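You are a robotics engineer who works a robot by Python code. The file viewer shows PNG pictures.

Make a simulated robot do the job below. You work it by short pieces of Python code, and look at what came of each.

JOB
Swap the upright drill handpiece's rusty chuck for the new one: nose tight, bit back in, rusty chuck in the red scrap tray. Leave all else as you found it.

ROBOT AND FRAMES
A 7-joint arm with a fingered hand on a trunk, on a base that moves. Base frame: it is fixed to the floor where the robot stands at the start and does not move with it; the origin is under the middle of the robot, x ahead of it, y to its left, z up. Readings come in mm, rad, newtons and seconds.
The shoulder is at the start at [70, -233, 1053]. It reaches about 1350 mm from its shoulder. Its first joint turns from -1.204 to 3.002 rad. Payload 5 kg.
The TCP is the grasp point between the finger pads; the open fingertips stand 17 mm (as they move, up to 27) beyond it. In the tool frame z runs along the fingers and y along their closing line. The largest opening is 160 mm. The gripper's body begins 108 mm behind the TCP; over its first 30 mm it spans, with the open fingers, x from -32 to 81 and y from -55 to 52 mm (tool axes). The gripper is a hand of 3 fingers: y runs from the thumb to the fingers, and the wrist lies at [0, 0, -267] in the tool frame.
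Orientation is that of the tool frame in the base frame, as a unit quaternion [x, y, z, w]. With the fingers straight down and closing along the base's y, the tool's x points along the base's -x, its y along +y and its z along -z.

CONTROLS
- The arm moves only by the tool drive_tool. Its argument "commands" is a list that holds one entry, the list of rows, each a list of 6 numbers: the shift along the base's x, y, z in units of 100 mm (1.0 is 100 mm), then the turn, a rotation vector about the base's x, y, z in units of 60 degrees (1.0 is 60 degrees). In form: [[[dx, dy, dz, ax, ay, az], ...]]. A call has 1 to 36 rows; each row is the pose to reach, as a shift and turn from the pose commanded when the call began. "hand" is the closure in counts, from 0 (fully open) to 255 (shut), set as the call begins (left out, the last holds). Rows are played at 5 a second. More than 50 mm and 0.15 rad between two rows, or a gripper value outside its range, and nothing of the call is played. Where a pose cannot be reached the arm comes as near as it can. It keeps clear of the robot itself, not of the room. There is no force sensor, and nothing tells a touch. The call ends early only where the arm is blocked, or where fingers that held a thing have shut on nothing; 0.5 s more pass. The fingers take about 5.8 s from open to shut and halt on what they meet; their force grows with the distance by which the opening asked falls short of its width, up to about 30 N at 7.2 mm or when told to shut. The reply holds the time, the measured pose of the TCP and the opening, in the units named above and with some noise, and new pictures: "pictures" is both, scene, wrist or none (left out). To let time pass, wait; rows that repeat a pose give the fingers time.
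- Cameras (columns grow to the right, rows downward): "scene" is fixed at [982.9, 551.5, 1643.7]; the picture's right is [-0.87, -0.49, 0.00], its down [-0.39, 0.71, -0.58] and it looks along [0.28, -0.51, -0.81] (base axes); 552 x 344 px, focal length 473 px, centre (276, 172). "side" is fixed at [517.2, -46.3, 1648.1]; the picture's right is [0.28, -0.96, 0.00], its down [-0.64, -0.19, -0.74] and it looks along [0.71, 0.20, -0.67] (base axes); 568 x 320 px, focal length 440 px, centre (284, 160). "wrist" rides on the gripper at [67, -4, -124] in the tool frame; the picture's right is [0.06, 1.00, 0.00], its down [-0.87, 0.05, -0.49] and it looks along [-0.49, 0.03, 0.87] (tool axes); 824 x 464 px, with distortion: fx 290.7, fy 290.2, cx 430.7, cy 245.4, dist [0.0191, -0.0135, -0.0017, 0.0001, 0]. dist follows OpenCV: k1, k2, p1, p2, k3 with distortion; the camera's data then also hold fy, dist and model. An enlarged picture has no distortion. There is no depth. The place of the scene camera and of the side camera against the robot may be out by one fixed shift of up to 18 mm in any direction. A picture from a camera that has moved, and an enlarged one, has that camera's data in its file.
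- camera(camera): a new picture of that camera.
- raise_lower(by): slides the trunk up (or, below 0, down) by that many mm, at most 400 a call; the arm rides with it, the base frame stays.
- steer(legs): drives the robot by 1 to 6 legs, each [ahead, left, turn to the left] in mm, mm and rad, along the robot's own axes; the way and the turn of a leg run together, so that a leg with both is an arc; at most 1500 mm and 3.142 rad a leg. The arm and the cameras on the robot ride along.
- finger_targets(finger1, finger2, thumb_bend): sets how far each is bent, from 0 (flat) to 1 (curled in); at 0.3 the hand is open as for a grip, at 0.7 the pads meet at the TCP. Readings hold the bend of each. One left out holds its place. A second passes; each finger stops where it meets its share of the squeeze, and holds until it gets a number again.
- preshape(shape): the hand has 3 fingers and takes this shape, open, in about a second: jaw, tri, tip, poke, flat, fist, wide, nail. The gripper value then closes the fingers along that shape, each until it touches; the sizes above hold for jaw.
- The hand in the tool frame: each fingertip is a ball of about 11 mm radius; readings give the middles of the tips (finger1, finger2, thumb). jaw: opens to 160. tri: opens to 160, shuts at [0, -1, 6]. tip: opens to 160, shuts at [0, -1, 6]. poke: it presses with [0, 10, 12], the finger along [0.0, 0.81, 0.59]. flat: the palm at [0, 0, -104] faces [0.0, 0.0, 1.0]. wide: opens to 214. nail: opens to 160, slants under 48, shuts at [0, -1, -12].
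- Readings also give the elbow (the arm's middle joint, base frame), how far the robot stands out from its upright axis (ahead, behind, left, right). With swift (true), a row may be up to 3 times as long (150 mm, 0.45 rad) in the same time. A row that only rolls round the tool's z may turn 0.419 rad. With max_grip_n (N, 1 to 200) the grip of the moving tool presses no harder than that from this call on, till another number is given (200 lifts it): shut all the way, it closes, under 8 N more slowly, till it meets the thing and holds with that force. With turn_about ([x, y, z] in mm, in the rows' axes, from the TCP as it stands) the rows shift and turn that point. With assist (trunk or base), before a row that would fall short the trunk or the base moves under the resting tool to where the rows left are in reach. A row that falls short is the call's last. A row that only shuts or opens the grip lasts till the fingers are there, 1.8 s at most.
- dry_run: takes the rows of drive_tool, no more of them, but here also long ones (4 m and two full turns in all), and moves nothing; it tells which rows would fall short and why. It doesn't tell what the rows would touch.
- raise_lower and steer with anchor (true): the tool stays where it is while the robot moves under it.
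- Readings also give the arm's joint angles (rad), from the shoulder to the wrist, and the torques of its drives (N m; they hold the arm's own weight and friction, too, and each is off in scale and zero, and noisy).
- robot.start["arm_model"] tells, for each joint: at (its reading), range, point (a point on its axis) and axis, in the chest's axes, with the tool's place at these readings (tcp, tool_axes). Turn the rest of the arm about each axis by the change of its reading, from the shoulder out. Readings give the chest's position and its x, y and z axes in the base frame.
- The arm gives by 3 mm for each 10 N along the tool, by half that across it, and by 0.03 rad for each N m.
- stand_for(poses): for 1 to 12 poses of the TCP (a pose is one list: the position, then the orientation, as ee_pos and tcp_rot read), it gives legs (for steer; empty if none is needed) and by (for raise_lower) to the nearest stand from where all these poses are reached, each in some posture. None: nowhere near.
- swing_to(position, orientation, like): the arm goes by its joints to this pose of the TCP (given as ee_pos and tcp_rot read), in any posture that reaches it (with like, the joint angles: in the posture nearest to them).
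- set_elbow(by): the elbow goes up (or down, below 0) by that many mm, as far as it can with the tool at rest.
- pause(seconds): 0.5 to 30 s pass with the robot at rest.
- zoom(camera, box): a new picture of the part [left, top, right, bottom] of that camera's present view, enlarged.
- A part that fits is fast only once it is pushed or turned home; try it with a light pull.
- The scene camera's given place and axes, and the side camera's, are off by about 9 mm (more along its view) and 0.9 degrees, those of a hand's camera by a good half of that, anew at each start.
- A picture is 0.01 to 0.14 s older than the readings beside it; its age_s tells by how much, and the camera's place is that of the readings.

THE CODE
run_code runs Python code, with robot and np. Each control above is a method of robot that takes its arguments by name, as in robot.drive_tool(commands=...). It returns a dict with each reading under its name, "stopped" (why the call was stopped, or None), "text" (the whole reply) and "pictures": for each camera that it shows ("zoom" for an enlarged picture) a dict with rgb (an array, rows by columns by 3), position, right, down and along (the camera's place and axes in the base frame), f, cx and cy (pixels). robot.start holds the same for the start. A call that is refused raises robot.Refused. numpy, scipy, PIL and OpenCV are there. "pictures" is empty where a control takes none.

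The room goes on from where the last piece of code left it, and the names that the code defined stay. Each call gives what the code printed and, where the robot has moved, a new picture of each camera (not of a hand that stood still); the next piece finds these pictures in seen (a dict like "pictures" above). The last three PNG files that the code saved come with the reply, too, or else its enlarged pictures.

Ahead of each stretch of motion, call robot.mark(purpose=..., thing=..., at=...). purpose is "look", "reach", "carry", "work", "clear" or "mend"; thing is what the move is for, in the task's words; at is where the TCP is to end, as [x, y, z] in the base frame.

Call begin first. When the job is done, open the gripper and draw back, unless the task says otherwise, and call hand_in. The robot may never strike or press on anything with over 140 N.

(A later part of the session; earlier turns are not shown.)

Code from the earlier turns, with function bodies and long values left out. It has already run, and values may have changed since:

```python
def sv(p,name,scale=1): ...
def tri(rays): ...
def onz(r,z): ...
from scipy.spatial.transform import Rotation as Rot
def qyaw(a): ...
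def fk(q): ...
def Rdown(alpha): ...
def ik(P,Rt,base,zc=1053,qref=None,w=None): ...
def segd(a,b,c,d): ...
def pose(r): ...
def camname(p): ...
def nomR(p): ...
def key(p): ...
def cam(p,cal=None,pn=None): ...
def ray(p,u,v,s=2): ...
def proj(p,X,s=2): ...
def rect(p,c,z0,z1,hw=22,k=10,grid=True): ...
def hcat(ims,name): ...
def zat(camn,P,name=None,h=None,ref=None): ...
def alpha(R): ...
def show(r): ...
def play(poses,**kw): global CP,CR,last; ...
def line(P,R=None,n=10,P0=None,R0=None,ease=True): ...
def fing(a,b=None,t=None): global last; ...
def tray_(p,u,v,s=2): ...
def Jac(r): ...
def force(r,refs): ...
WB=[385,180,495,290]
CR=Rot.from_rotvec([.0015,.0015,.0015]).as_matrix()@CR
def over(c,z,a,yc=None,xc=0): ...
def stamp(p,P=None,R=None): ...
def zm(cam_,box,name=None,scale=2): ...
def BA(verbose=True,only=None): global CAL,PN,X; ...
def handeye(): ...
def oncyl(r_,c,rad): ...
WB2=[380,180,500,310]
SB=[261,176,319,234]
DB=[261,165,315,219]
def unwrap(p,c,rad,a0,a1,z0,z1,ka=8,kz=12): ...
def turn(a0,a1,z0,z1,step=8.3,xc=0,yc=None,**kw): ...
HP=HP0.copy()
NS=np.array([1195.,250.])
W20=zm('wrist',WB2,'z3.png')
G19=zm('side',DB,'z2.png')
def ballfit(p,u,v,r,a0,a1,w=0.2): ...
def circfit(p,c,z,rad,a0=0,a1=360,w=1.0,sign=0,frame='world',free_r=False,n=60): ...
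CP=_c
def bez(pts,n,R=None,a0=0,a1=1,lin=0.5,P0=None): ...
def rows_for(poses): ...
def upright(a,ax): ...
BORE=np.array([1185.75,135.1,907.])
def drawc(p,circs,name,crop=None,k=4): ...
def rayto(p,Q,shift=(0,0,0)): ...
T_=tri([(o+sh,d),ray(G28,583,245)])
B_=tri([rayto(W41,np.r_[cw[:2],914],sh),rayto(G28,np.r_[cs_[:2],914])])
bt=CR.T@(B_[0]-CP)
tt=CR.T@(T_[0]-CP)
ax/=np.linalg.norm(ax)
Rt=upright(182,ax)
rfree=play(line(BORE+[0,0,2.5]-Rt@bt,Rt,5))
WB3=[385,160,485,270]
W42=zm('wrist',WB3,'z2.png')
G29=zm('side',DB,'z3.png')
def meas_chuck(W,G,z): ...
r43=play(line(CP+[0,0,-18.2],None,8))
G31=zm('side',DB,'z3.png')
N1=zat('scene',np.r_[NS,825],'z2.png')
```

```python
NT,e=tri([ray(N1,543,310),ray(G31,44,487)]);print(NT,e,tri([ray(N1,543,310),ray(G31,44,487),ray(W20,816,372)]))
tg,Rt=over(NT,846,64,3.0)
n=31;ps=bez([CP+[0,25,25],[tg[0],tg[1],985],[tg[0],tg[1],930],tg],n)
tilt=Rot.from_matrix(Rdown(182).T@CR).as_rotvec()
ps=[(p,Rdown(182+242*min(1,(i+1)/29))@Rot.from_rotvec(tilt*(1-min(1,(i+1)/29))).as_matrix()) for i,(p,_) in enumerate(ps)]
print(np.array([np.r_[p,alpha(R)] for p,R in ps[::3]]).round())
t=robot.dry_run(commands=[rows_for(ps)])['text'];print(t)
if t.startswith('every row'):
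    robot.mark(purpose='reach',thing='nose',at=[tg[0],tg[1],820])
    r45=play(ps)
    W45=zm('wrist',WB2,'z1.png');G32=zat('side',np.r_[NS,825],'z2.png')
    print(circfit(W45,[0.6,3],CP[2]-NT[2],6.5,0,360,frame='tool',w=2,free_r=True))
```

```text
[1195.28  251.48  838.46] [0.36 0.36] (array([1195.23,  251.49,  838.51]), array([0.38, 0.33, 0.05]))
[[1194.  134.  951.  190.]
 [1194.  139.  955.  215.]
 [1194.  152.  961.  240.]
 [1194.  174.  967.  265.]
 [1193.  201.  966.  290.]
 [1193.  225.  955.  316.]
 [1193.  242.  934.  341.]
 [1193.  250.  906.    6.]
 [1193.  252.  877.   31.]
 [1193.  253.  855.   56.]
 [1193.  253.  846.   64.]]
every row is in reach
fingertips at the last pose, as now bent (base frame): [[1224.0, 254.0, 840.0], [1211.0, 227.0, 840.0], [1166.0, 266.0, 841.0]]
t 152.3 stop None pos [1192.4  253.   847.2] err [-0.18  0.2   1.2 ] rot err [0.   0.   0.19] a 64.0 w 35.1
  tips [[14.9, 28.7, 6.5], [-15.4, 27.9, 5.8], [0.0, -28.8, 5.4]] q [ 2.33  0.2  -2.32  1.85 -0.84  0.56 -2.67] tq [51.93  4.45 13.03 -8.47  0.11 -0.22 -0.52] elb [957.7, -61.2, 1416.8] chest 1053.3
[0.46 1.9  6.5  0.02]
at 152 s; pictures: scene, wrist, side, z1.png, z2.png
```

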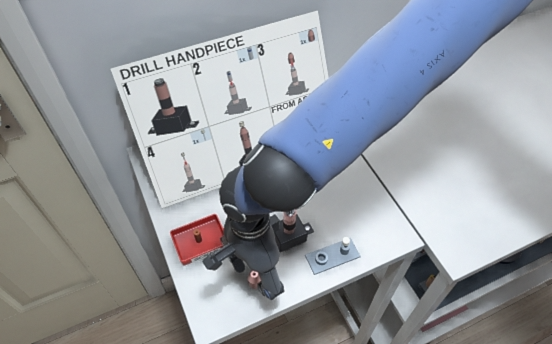

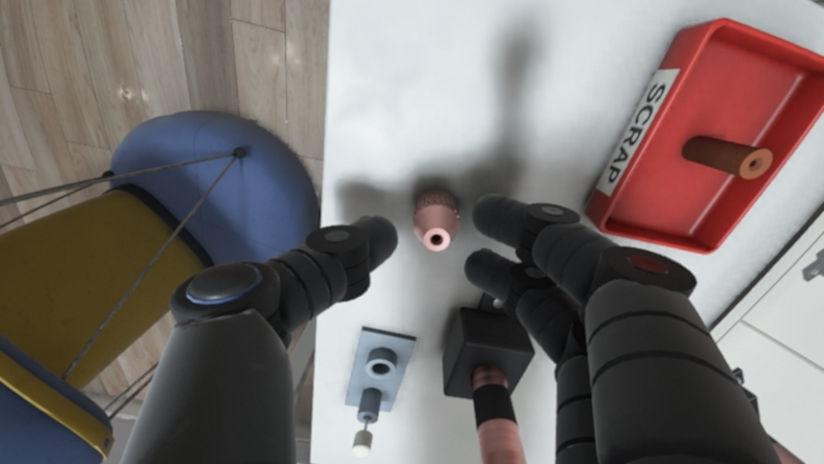

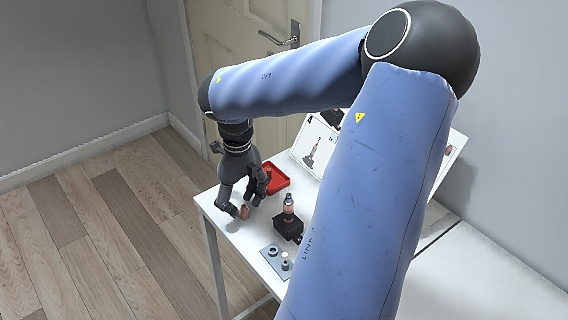

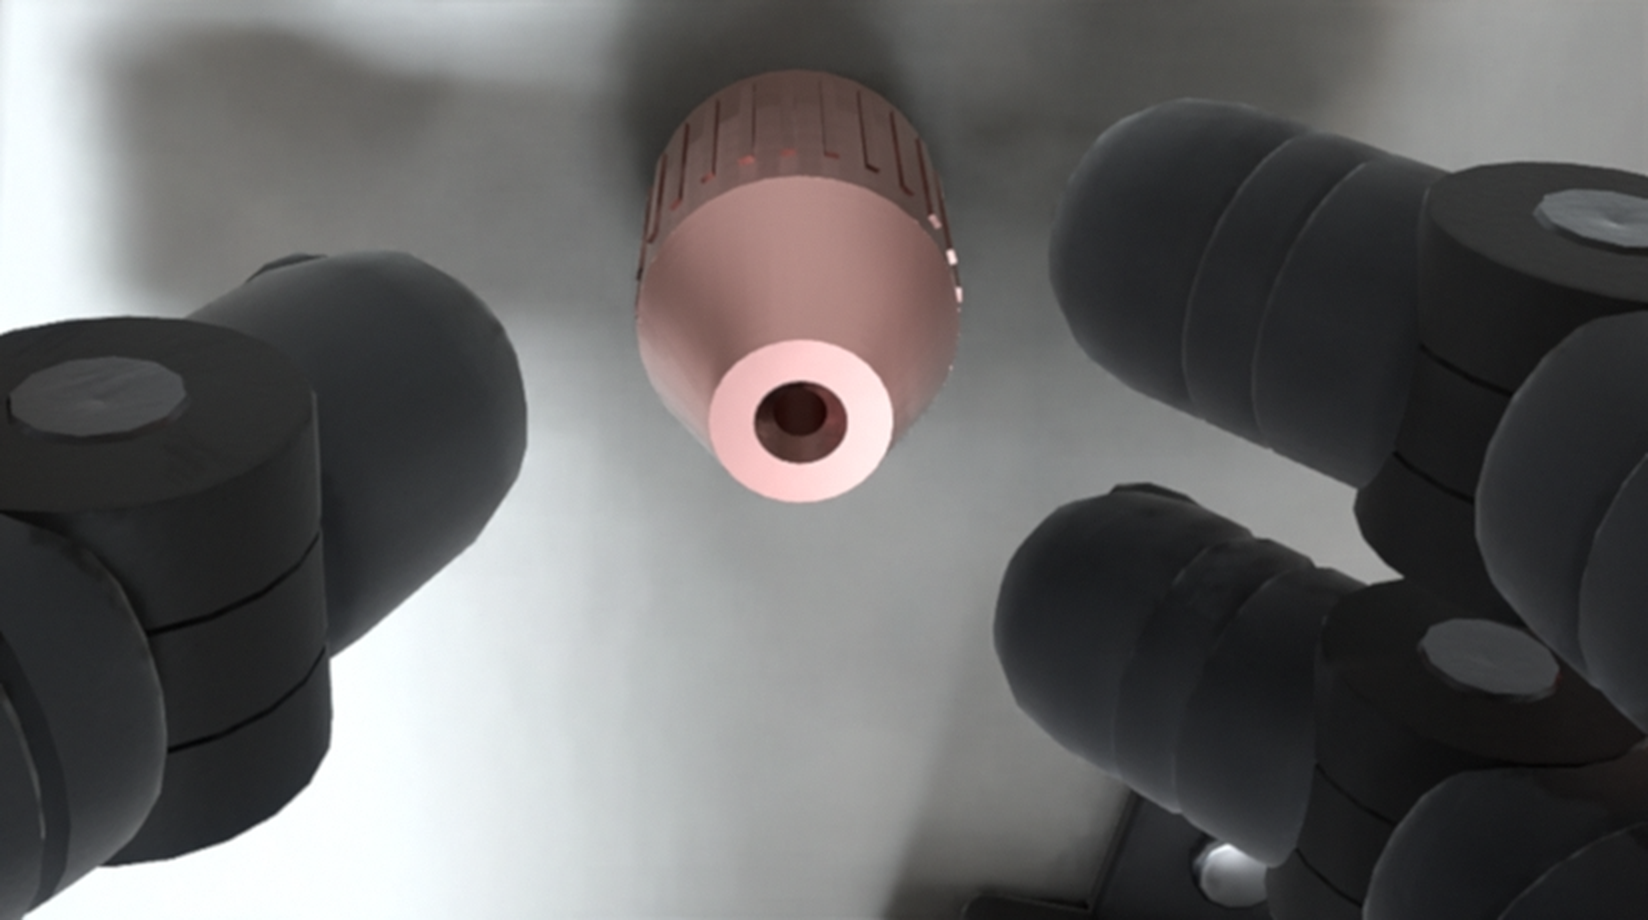

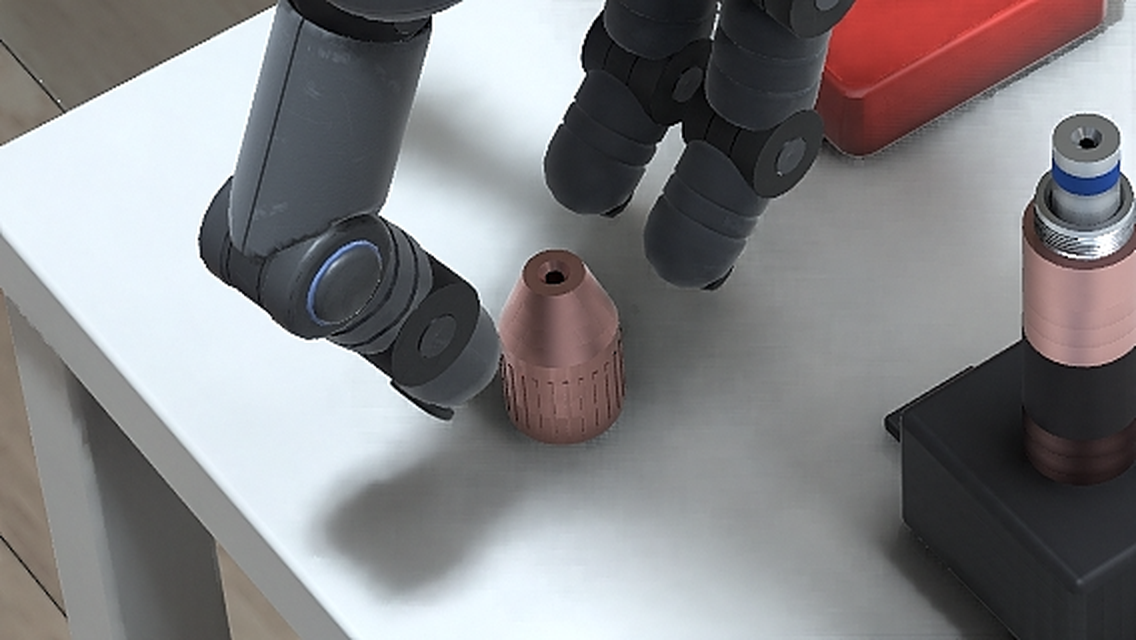

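```python
play(line(np.r_[(CP+CR@np.array([0,-1.0,0]))[:2],819.5],None,6))
r46=play([(CP,CR)],hand=255,max_grip_n=200)
W46=zm('wrist',WB2);c=circfit(W46,[0.6,3],-19,6.5,0,360,frame='tool',w=2,free_r=True);print(c)
if r46['grip_width']>10:
    tg,Rt=over(BORE,951,68,3.0,0.3)
    robot.mark(purpose='carry',thing='nose',at=[tg[0],tg[1],923])
    ps=bez([CP+[0,0,110],CP+[0,0,185],tg+[0,10,45],tg+[0,0,18],tg],17,R=Rt)
    print(np.array([p for p,R in ps]).round().tolist())
    r47=play(ps)
    W47=zm('wrist',WB2,'z1.png');G33=zm('side',DB,'z2.png');A28=zm('scene',SB,'z3.png')
    print(circfit(W47,c,-19,6.5,0,360,frame='tool',w=2,free_r=True))
```

```text
t 153.8 stop None pos [1191.8  253.4  818.9] err [ 0.11  0.17 -0.6 ] rot err [ 0.    0.   -1.51] a 63.9 w 35.1
  tips [[14.9, 28.7, 6.5], [-15.4, 27.9, 5.8], [0.0, -28.8, 5.4]] q [ 2.29  0.2  -2.32  1.86 -0.83  0.52 -2.66] tq [54.12  4.06 13.88 -8.39  0.07 -0.43 -0.69] elb [970.8, -60.2, 1402.6] chest 1053.3
t 155.5 stop None pos [1191.9  253.5  819. ] err [ 0.21  0.27 -0.5 ] rot err [ 0.    0.   -1.51] a 63.9 w 15.8
  tips [[15.6, 18.0, 6.2], [-15.0, 15.5, 5.1], [0.0, -16.1, 3.3]] q [ 2.29  0.2  -2.32  1.86 -0.83  0.52 -2.66] tq [55.13  3.91 13.2  -8.    0.07 -0.2  -0.53] elb [970.8, -60.2, 1402.6] chest 1053.3
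[0.75 4.48 4.97 0.24]
[[1192.0, 253.0, 825.0], [1192.0, 253.0, 840.0], [1192.0, 253.0, 862.0], [1191.0, 251.0, 889.0], [1191.0, 246.0, 916.0], [1190.0, 237.0, 940.0], [1189.0, 224.0, 960.0], [1188.0, 207.0, 973.0], [1187.0, 188.0, 980.0], [1185.0, 170.0, 980.0], [1184.0, 156.0, 977.0], [1183.0, 146.0, 971.0], [1183.0, 140.0, 965.0], [1183.0, 137.0, 959.0], [1183.0, 136.0, 955.0], [1183.0, 136.0, 952.0], [1183.0, 136.0, 951.0]]
t 159.2 stop None pos [1182.6  136.1  951.9] err [-0.26  0.15  0.9 ] rot err [2.2  3.89 1.38] a 68.1 w 15.3
  tips [[15.6, 18.0, 6.2], [-14.8, 15.0, 4.5], [0.5, -17.4, 2.3]] q [ 2.52  0.35 -2.41  1.9  -0.9   0.7  -2.91] tq [ 46.36  -3.13  12.61 -10.93   0.09  -0.31  -0.53] elb [871.3, -148.5, 1472.5] chest 1053.0
[0.16 5.92 6.67 0.07]
at 159 s; pictures: scene, wrist, side, z1.png, z2.png, z3.png
```

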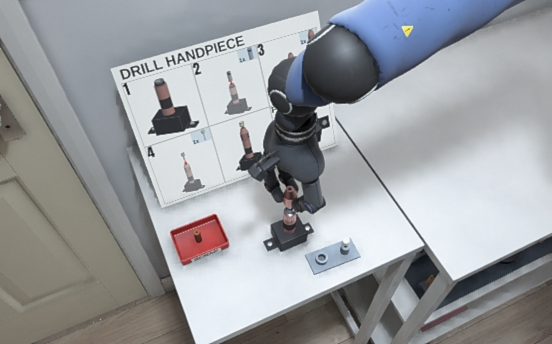

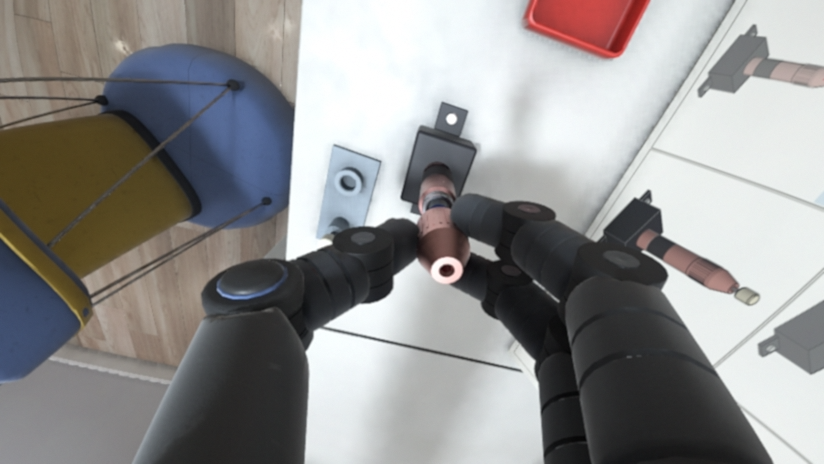

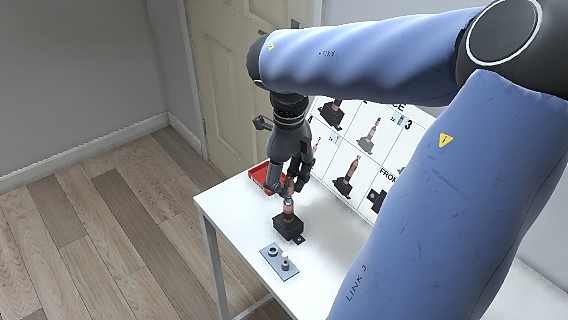

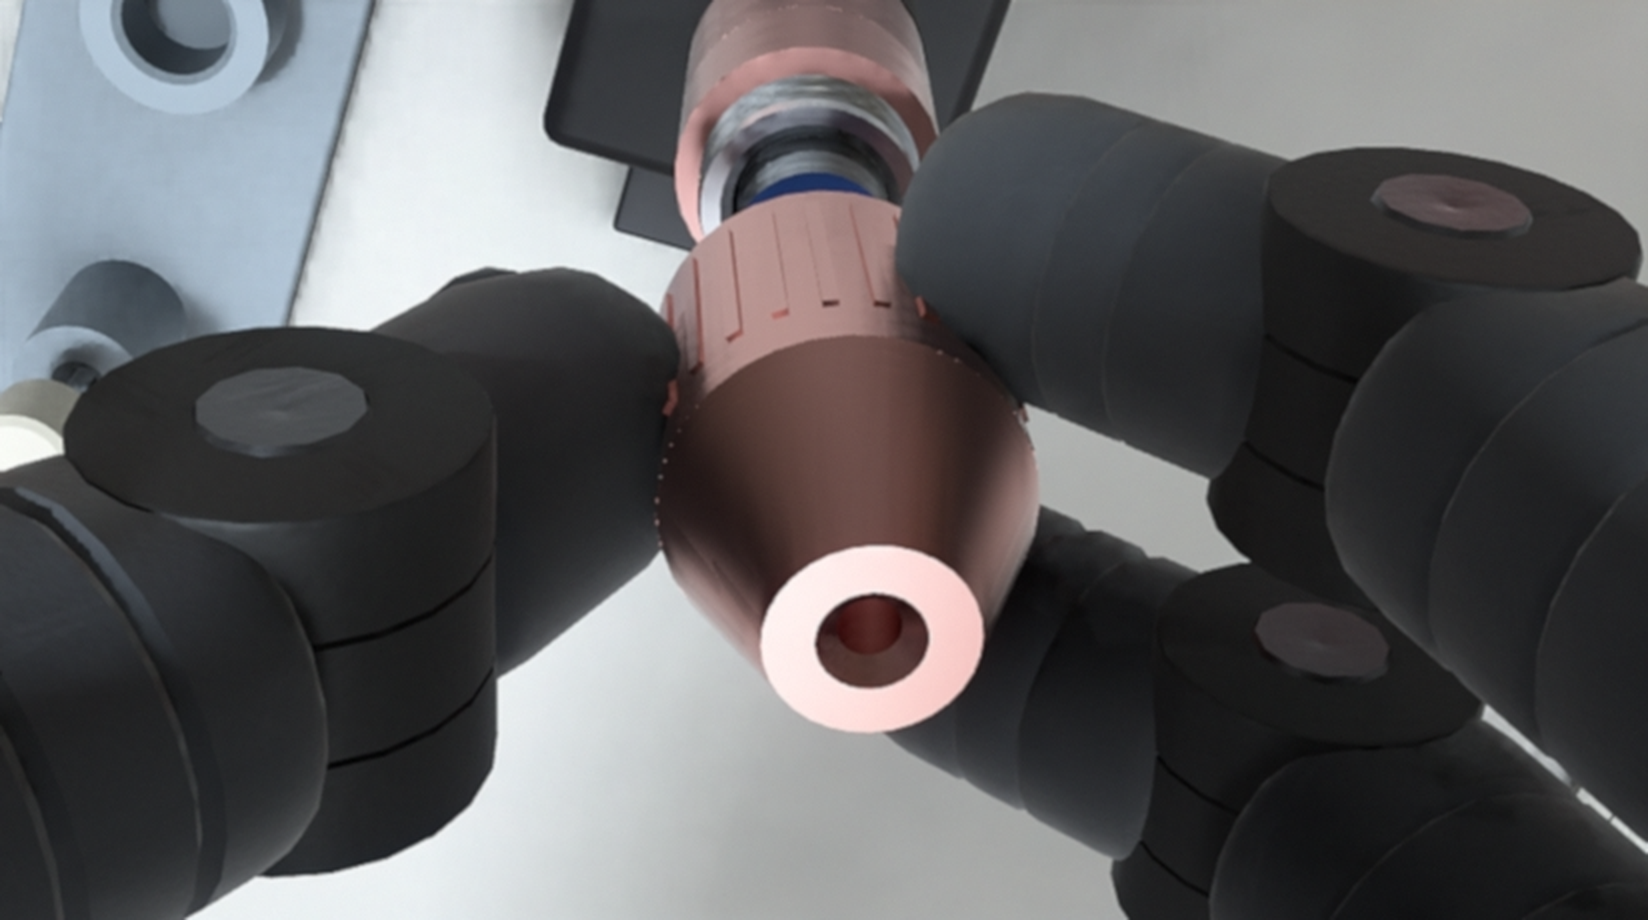

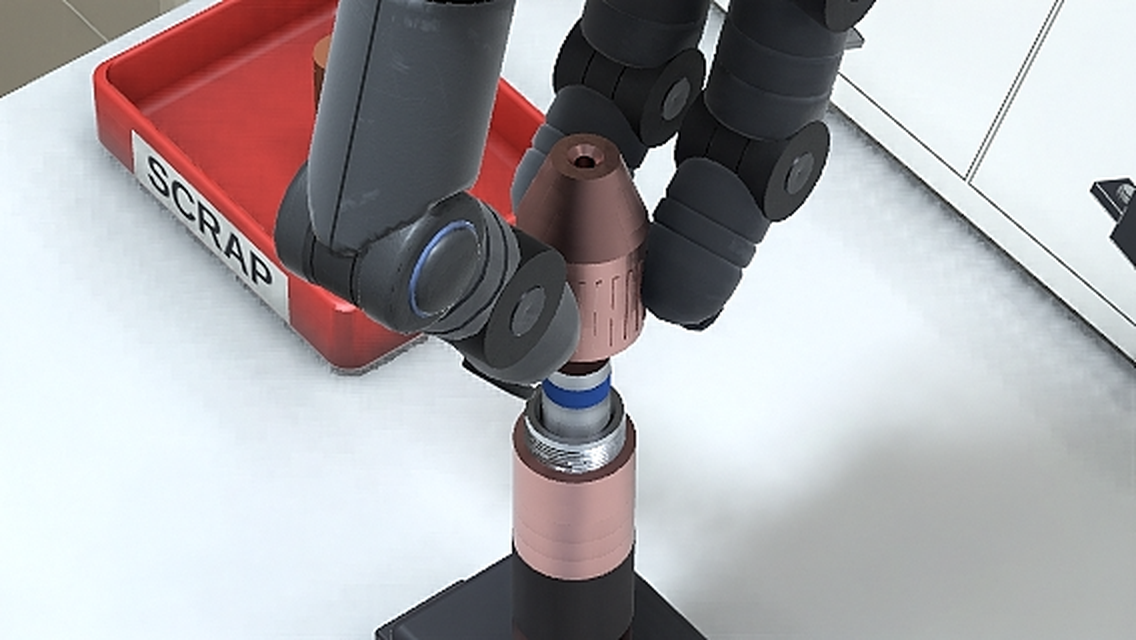

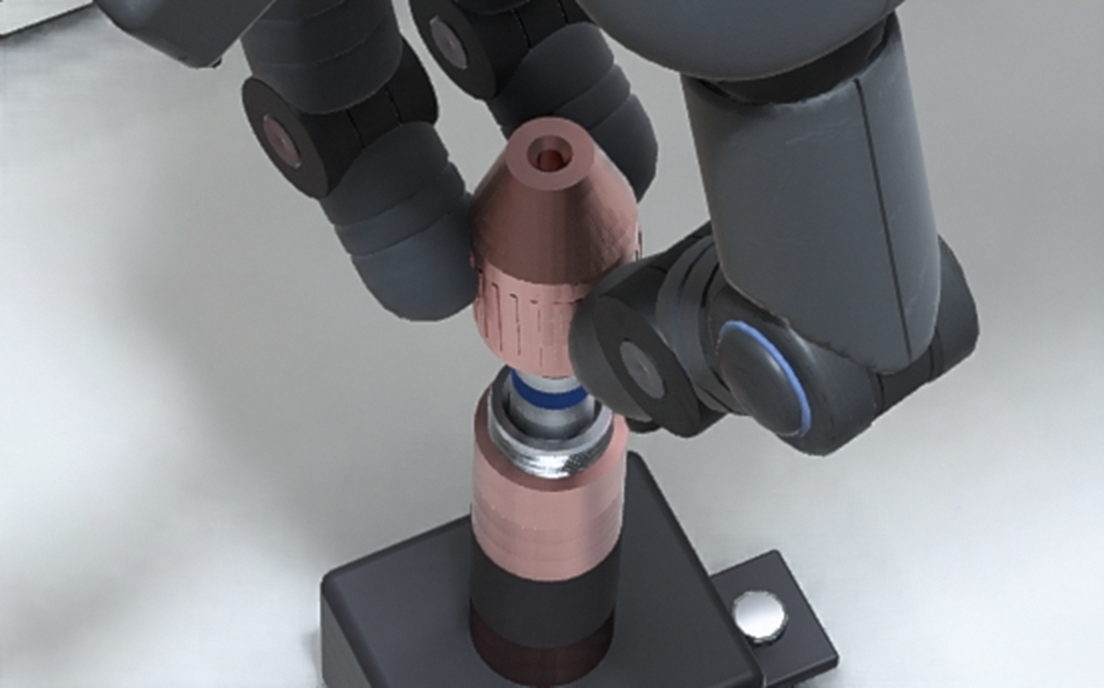

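```python
def meas_nose(W,G,A,ug,ua):
    T=tri([ray(G,*ug),ray(A,*ua)]);z=T[0][2]
    ca=circfit(A,T[0],z,3.3,0,360,w=0.6,sign=1);cg=circfit(G,T[0],z,6.5,0,360,w=0.6)
    T=tri([rayto(A,np.r_[ca[:2],z]),rayto(G,np.r_[cg[:2],z])]);print('top',T,ca,cg);zb=T[0][2]-40
    ba=circfit(A,(T[0]+BORE)/2,zb,12.5,35,125,w=1.5);bg=circfit(G,ba,zb,12.5,195,265,w=1.2);print('bottom scene',ba,'side',bg)
    bw=circfit(W,BORE,899.6,12,alpha(W['tool'][1])-35,alpha(W['tool'][1])+80,w=1.5);nw=circfit(W,ba,zb,12.5,alpha(W['tool'][1])-25,alpha(W['tool'][1])+65,w=1.5);print('wrist',bw,nw,nw[:2]-bw[:2]+BORE[:2])
    u,v=proj(A,np.r_[ba[:2],zb+15]).astype(int);u2,v2=proj(G,np.r_[ba[:2],zb+15]).astype(int)
    hcat([drawc(A,[(ba,zb,12.5),(ca,z,3.3),(ca,z,6.5)],None,[u-120,v-170,u+120,v+170],k=6),drawc(G,[(bg,zb,12.5),(cg,z,6.5)],None,[u2-100,v2-170,u2+100,v2+170],k=6)],'z1.png')
    return T[0],np.r_[(ba[:2]+bg[:2])/2,zb]
T_,B_=meas_nose(W47,G33,A28,(585,156),(549,153));print(T_-BORE,B_-BORE,CR.T@(T_-CP),CR.T@(B_-CP))
```

```text
top (array([1188.44,  134.56,  973.03]), array([0.19, 0.19])) [1188.28  134.74    3.3     0.05] [1188.63  134.48    6.5     0.15]
bottom scene [1185.83  134.95   12.5     0.07] side [1186.42  134.5    12.5     0.07]
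wrist [1185.8   133.68   12.      0.16] [1186.74  135.9    12.5     0.03] [1186.69  137.32]
[ 2.69 -0.54 66.03] [ 0.38 -0.38 26.03] [  0.81   5.7  -22.03] [ 0.09  3.49 17.97]
at 159 s; pictures: z1.png
```

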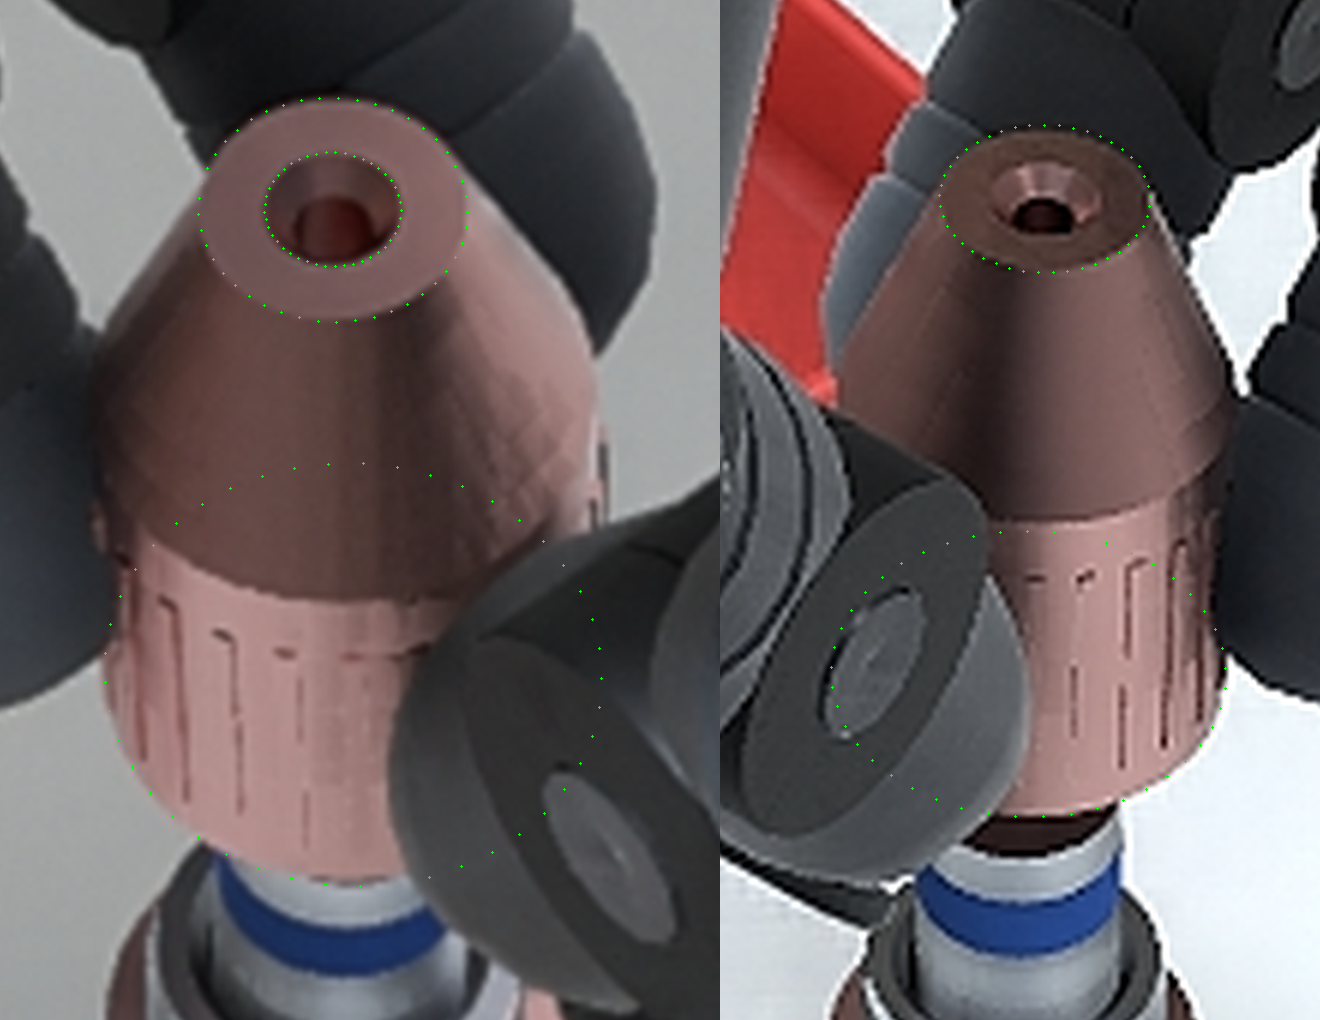

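```python
import inspect
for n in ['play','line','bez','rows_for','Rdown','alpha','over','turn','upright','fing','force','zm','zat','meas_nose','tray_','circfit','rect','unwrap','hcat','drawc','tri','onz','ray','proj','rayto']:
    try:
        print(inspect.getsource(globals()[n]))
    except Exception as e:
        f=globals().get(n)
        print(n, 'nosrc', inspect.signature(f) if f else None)
print(CP, alpha(CR), CR)
print(WB,WB2,WB3,SB,DB)
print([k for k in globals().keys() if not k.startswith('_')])
```

```text
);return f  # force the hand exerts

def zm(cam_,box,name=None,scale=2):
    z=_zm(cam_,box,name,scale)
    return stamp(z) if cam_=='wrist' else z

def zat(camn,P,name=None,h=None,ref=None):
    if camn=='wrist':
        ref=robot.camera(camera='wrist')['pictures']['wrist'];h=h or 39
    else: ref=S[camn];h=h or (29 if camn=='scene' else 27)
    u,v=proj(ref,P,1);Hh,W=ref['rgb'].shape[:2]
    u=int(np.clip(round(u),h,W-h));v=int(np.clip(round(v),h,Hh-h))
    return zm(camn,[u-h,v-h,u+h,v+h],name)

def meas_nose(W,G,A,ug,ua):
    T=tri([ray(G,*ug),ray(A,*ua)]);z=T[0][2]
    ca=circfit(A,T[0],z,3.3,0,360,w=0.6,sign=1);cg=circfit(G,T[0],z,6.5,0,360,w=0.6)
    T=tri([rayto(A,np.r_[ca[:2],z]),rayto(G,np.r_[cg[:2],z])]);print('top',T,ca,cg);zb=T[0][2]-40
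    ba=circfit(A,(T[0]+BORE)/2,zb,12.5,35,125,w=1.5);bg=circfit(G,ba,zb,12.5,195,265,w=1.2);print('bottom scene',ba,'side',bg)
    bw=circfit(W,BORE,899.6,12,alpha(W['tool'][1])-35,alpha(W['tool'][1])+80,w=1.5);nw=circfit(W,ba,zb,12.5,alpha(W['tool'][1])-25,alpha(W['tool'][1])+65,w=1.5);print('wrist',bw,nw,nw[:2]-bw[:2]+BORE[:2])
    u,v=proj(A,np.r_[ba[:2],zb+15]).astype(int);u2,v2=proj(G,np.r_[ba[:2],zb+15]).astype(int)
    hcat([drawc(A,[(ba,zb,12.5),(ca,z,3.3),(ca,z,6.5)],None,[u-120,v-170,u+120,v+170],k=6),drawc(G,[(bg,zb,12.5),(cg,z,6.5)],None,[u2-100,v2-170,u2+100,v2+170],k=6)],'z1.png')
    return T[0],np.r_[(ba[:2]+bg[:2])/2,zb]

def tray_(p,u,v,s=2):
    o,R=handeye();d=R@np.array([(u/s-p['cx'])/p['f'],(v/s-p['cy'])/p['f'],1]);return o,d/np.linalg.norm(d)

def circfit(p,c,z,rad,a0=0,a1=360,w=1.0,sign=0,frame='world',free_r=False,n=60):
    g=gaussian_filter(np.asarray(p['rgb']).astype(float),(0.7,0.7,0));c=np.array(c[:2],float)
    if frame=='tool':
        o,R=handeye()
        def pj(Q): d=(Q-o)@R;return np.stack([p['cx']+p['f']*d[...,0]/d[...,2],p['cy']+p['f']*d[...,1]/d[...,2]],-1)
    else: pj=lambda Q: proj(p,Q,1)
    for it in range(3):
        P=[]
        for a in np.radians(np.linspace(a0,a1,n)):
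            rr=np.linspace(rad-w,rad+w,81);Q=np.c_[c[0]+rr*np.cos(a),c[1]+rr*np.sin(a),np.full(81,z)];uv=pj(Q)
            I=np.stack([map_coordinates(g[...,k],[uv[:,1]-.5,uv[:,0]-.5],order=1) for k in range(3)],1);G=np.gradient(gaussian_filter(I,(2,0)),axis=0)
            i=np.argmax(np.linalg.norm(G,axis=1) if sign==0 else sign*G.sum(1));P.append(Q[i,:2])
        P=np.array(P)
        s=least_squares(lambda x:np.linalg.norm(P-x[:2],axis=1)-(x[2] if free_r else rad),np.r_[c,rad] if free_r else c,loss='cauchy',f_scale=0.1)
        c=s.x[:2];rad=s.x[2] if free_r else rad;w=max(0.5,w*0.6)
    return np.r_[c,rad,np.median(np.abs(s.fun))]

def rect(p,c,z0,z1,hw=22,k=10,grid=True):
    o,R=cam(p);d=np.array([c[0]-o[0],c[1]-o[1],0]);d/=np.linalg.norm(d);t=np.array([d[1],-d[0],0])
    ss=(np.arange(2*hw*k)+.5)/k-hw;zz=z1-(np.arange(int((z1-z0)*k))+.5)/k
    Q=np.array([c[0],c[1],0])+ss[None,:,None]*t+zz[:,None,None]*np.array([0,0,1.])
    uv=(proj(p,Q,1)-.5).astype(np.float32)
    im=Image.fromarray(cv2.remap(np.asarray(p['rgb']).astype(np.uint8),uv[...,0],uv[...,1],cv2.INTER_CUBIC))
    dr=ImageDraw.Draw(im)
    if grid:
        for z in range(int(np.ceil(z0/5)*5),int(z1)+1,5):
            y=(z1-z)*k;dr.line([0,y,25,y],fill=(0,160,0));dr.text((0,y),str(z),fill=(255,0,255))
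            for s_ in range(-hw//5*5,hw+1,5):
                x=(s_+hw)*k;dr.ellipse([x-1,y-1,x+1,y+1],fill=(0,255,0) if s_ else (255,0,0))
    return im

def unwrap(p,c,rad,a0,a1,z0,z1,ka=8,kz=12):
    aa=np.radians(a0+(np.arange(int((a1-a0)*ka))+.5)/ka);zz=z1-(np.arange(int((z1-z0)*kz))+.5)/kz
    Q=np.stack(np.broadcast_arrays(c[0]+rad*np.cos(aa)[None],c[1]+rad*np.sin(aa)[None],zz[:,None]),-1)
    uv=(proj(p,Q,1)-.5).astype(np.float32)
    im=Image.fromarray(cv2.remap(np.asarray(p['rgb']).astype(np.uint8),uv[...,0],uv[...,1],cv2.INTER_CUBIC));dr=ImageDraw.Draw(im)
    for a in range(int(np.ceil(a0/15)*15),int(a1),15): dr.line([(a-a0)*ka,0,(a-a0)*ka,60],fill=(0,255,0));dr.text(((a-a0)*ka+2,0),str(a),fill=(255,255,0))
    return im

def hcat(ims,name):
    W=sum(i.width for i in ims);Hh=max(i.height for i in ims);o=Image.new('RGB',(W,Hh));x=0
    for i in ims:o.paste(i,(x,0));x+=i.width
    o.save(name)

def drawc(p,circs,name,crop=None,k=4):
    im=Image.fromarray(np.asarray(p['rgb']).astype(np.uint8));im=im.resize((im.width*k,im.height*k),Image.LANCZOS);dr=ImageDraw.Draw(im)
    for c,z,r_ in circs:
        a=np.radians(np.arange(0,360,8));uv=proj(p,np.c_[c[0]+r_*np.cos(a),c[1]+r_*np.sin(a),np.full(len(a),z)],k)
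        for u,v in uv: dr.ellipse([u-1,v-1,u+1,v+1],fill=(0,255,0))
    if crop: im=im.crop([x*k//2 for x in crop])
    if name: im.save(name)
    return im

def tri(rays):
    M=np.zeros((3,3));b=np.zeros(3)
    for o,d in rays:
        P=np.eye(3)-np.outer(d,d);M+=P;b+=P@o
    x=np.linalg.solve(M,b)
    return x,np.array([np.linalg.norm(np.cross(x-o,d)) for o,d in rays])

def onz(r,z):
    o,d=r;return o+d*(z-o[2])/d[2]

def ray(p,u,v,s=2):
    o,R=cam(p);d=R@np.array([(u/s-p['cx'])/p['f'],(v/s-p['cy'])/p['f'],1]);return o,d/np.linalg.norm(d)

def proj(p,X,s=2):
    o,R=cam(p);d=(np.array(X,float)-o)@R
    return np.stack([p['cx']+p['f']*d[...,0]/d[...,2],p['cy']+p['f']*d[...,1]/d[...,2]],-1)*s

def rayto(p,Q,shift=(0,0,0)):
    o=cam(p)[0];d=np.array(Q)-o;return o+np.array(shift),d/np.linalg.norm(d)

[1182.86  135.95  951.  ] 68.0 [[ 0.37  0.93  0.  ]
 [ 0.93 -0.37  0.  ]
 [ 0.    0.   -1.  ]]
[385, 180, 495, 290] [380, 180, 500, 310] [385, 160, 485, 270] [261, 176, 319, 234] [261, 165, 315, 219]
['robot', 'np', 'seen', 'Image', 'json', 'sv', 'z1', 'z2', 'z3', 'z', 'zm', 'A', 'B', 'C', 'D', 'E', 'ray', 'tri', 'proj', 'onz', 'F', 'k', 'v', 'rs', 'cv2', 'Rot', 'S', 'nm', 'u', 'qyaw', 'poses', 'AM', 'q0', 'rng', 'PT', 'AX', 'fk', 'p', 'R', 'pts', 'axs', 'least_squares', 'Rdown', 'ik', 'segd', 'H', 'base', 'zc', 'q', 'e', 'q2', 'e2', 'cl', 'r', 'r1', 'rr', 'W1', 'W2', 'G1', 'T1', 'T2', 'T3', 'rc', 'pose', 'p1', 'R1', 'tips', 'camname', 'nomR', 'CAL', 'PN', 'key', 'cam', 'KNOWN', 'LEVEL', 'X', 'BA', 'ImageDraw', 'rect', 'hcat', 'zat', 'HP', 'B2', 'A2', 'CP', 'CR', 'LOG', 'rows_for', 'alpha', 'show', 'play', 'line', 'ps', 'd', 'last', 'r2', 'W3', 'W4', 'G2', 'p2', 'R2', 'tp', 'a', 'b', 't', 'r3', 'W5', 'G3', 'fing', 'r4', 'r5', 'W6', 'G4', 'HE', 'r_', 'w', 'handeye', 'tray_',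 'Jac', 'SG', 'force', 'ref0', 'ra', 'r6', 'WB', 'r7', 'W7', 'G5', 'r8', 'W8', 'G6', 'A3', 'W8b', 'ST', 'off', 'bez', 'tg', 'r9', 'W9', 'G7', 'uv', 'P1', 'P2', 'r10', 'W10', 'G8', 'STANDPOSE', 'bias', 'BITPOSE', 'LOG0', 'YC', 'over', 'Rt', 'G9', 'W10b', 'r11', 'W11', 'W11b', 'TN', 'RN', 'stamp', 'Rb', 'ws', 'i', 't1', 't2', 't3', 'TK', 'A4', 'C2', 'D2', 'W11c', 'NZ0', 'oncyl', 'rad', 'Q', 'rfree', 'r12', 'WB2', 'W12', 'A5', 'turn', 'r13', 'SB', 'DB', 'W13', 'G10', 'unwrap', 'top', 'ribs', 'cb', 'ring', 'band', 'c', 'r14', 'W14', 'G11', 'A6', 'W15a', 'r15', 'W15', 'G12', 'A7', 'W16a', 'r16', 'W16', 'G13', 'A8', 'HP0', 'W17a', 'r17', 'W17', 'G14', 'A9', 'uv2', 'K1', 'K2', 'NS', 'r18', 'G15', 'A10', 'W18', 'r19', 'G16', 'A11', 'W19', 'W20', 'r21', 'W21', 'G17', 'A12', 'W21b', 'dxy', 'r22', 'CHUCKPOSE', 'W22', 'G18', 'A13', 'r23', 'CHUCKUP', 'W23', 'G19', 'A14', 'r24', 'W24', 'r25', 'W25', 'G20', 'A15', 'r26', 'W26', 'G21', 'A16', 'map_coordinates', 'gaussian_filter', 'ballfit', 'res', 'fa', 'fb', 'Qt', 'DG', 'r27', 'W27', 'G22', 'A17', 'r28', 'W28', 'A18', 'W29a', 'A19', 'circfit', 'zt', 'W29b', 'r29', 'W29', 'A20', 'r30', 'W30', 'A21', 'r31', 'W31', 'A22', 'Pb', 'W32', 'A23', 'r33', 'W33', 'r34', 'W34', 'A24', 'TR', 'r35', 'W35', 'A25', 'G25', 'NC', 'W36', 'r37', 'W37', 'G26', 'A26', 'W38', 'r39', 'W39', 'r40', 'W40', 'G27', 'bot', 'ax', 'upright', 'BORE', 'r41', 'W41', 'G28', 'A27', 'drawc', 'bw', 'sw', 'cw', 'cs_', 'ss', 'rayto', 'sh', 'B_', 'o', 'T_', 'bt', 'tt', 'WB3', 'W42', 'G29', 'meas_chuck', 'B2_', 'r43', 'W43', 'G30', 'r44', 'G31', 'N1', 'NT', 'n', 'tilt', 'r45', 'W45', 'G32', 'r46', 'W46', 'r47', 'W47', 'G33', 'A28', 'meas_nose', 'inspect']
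at 159 s; pictures: none, as the robot has not moved
```

```python
W48=zm('wrist',WB2,'z1.png');G34=zm('side',DB,'z2.png');A29=zm('scene',SB,'z3.png')
```

```text
at 159 s; pictures: z1.png, z2.png, z3.png
```

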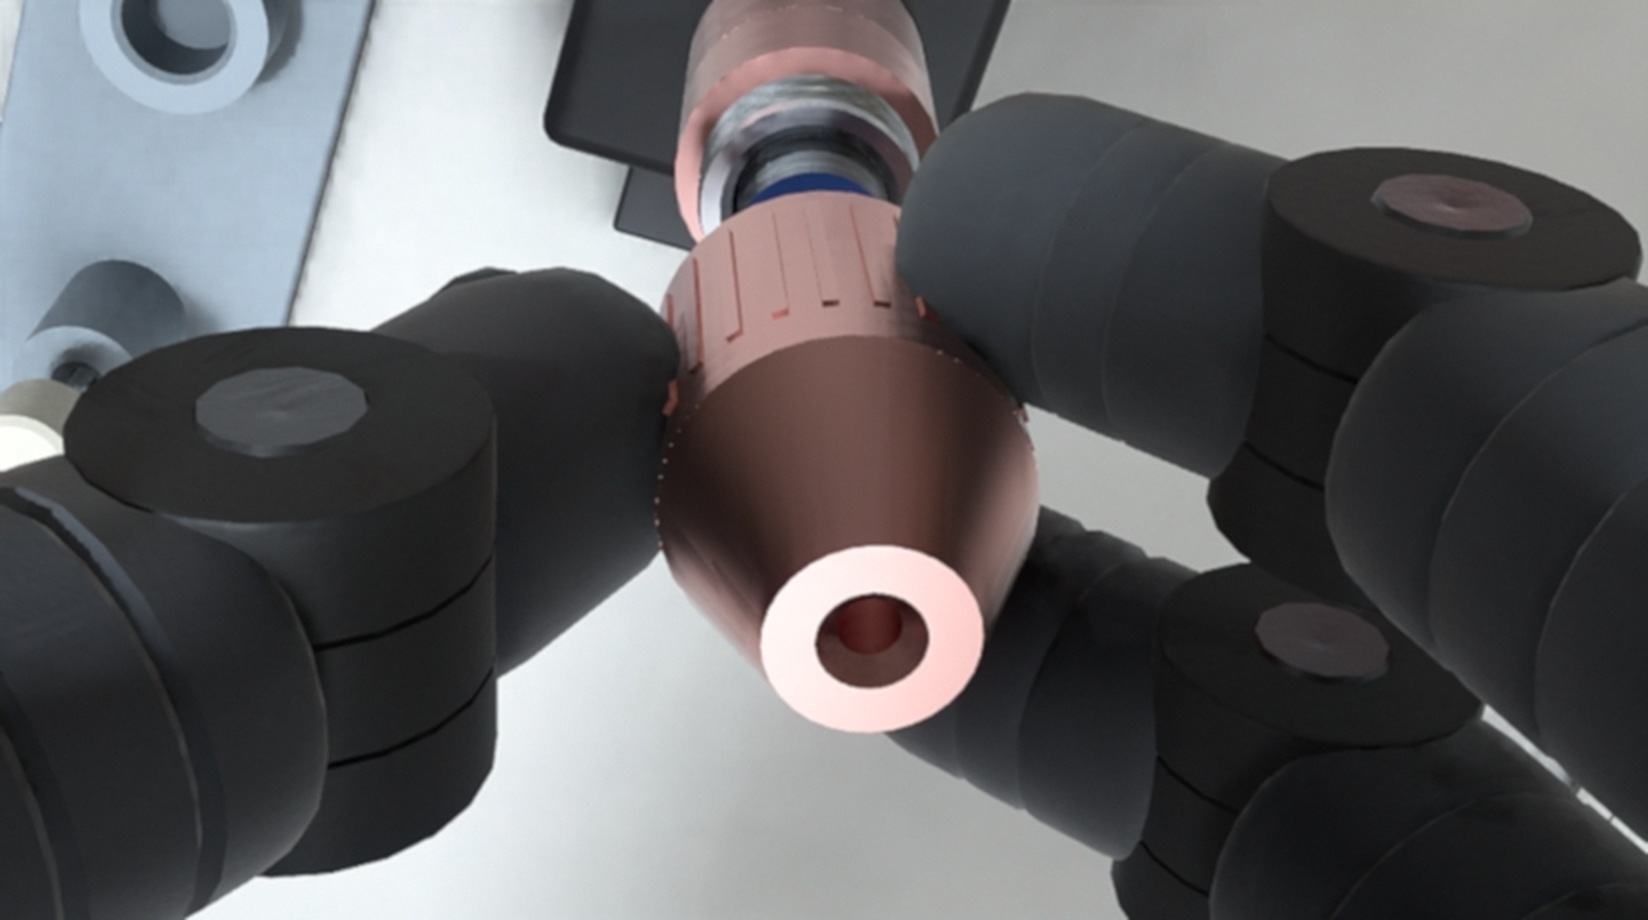

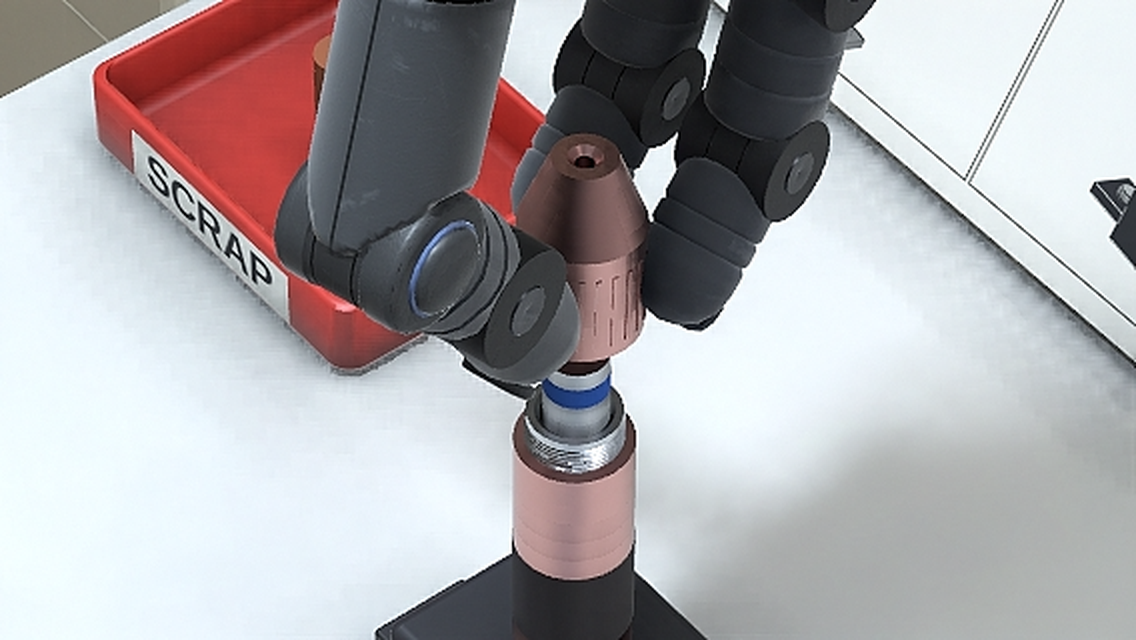

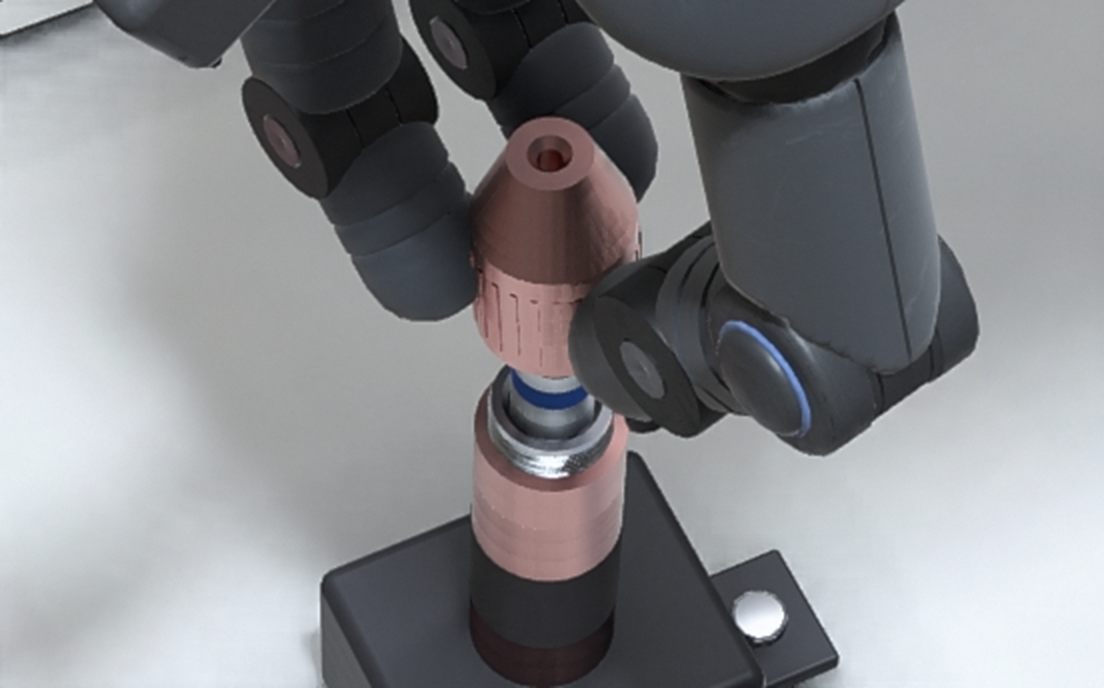

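```python
nt=CR.T@(T_-CP);nb=CR.T@(B_-CP);nax=(nb-nt)/np.linalg.norm(nb-nt);print(nt,nb,nax)
def nosepose(a,zrim,c=None):
    R=upright(a,nax);c=BORE if c is None else c
    return np.r_[c[:2],zrim]-R@nb,R
P,R=nosepose(68,909.5);print(P)
robot.mark(purpose='carry',thing='nose',at=[float(x) for x in nosepose(68,902.5)[0]])
r49=play(line(P,R,n=8))
W49=zm('wrist',WB2,'z2.png');G35=zm('side',DB,'z3.png');A30=zm('scene',SB)
Tp=CP+CR@nt
T2_,B2n=meas_nose(W49,G35,A30,proj(G35,Tp),proj(A30,Tp))
print(T2_-BORE,B2n-BORE)
```

```text
[  0.81   5.7  -22.03] [ 0.09  3.49 17.97] [-0.02 -0.06  1.  ]
[1181.45  136.39  927.24]
t 161.2 stop None pos [1181.1  136.8  926.2] err [-0.35  0.41 -1.04] rot err [ 2.06  3.54 -0.23] a 68.0 w 15.4
  tips [[15.6, 18.0, 6.2], [-14.8, 15.0, 4.5], [0.5, -17.4, 2.3]] q [ 2.48  0.39 -2.35  1.96 -0.94  0.57 -2.88] tq [47.02 -4.33 14.2  -9.88 -0.1  -0.44 -0.55] elb [885.1, -171.8, 1452.4] chest 1053.2
top (array([1185.65,  135.28,  948.57]), array([0.05, 0.05])) [1185.33  135.9     3.3     0.06] [1184.77  135.      6.5     0.07]
bottom scene [1185.51  135.62   12.5     0.04] side [1185.17  135.24   12.5     0.14]
wrist [1186.39  135.75   12.      0.03] [1185.95  135.95   12.5     0.03] [1185.31  135.3 ]
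[-0.1   0.18 41.57] [-0.41  0.33  1.57]
at 161 s; pictures: scene, wrist, side, z2.png, z3.png, z1.png
```

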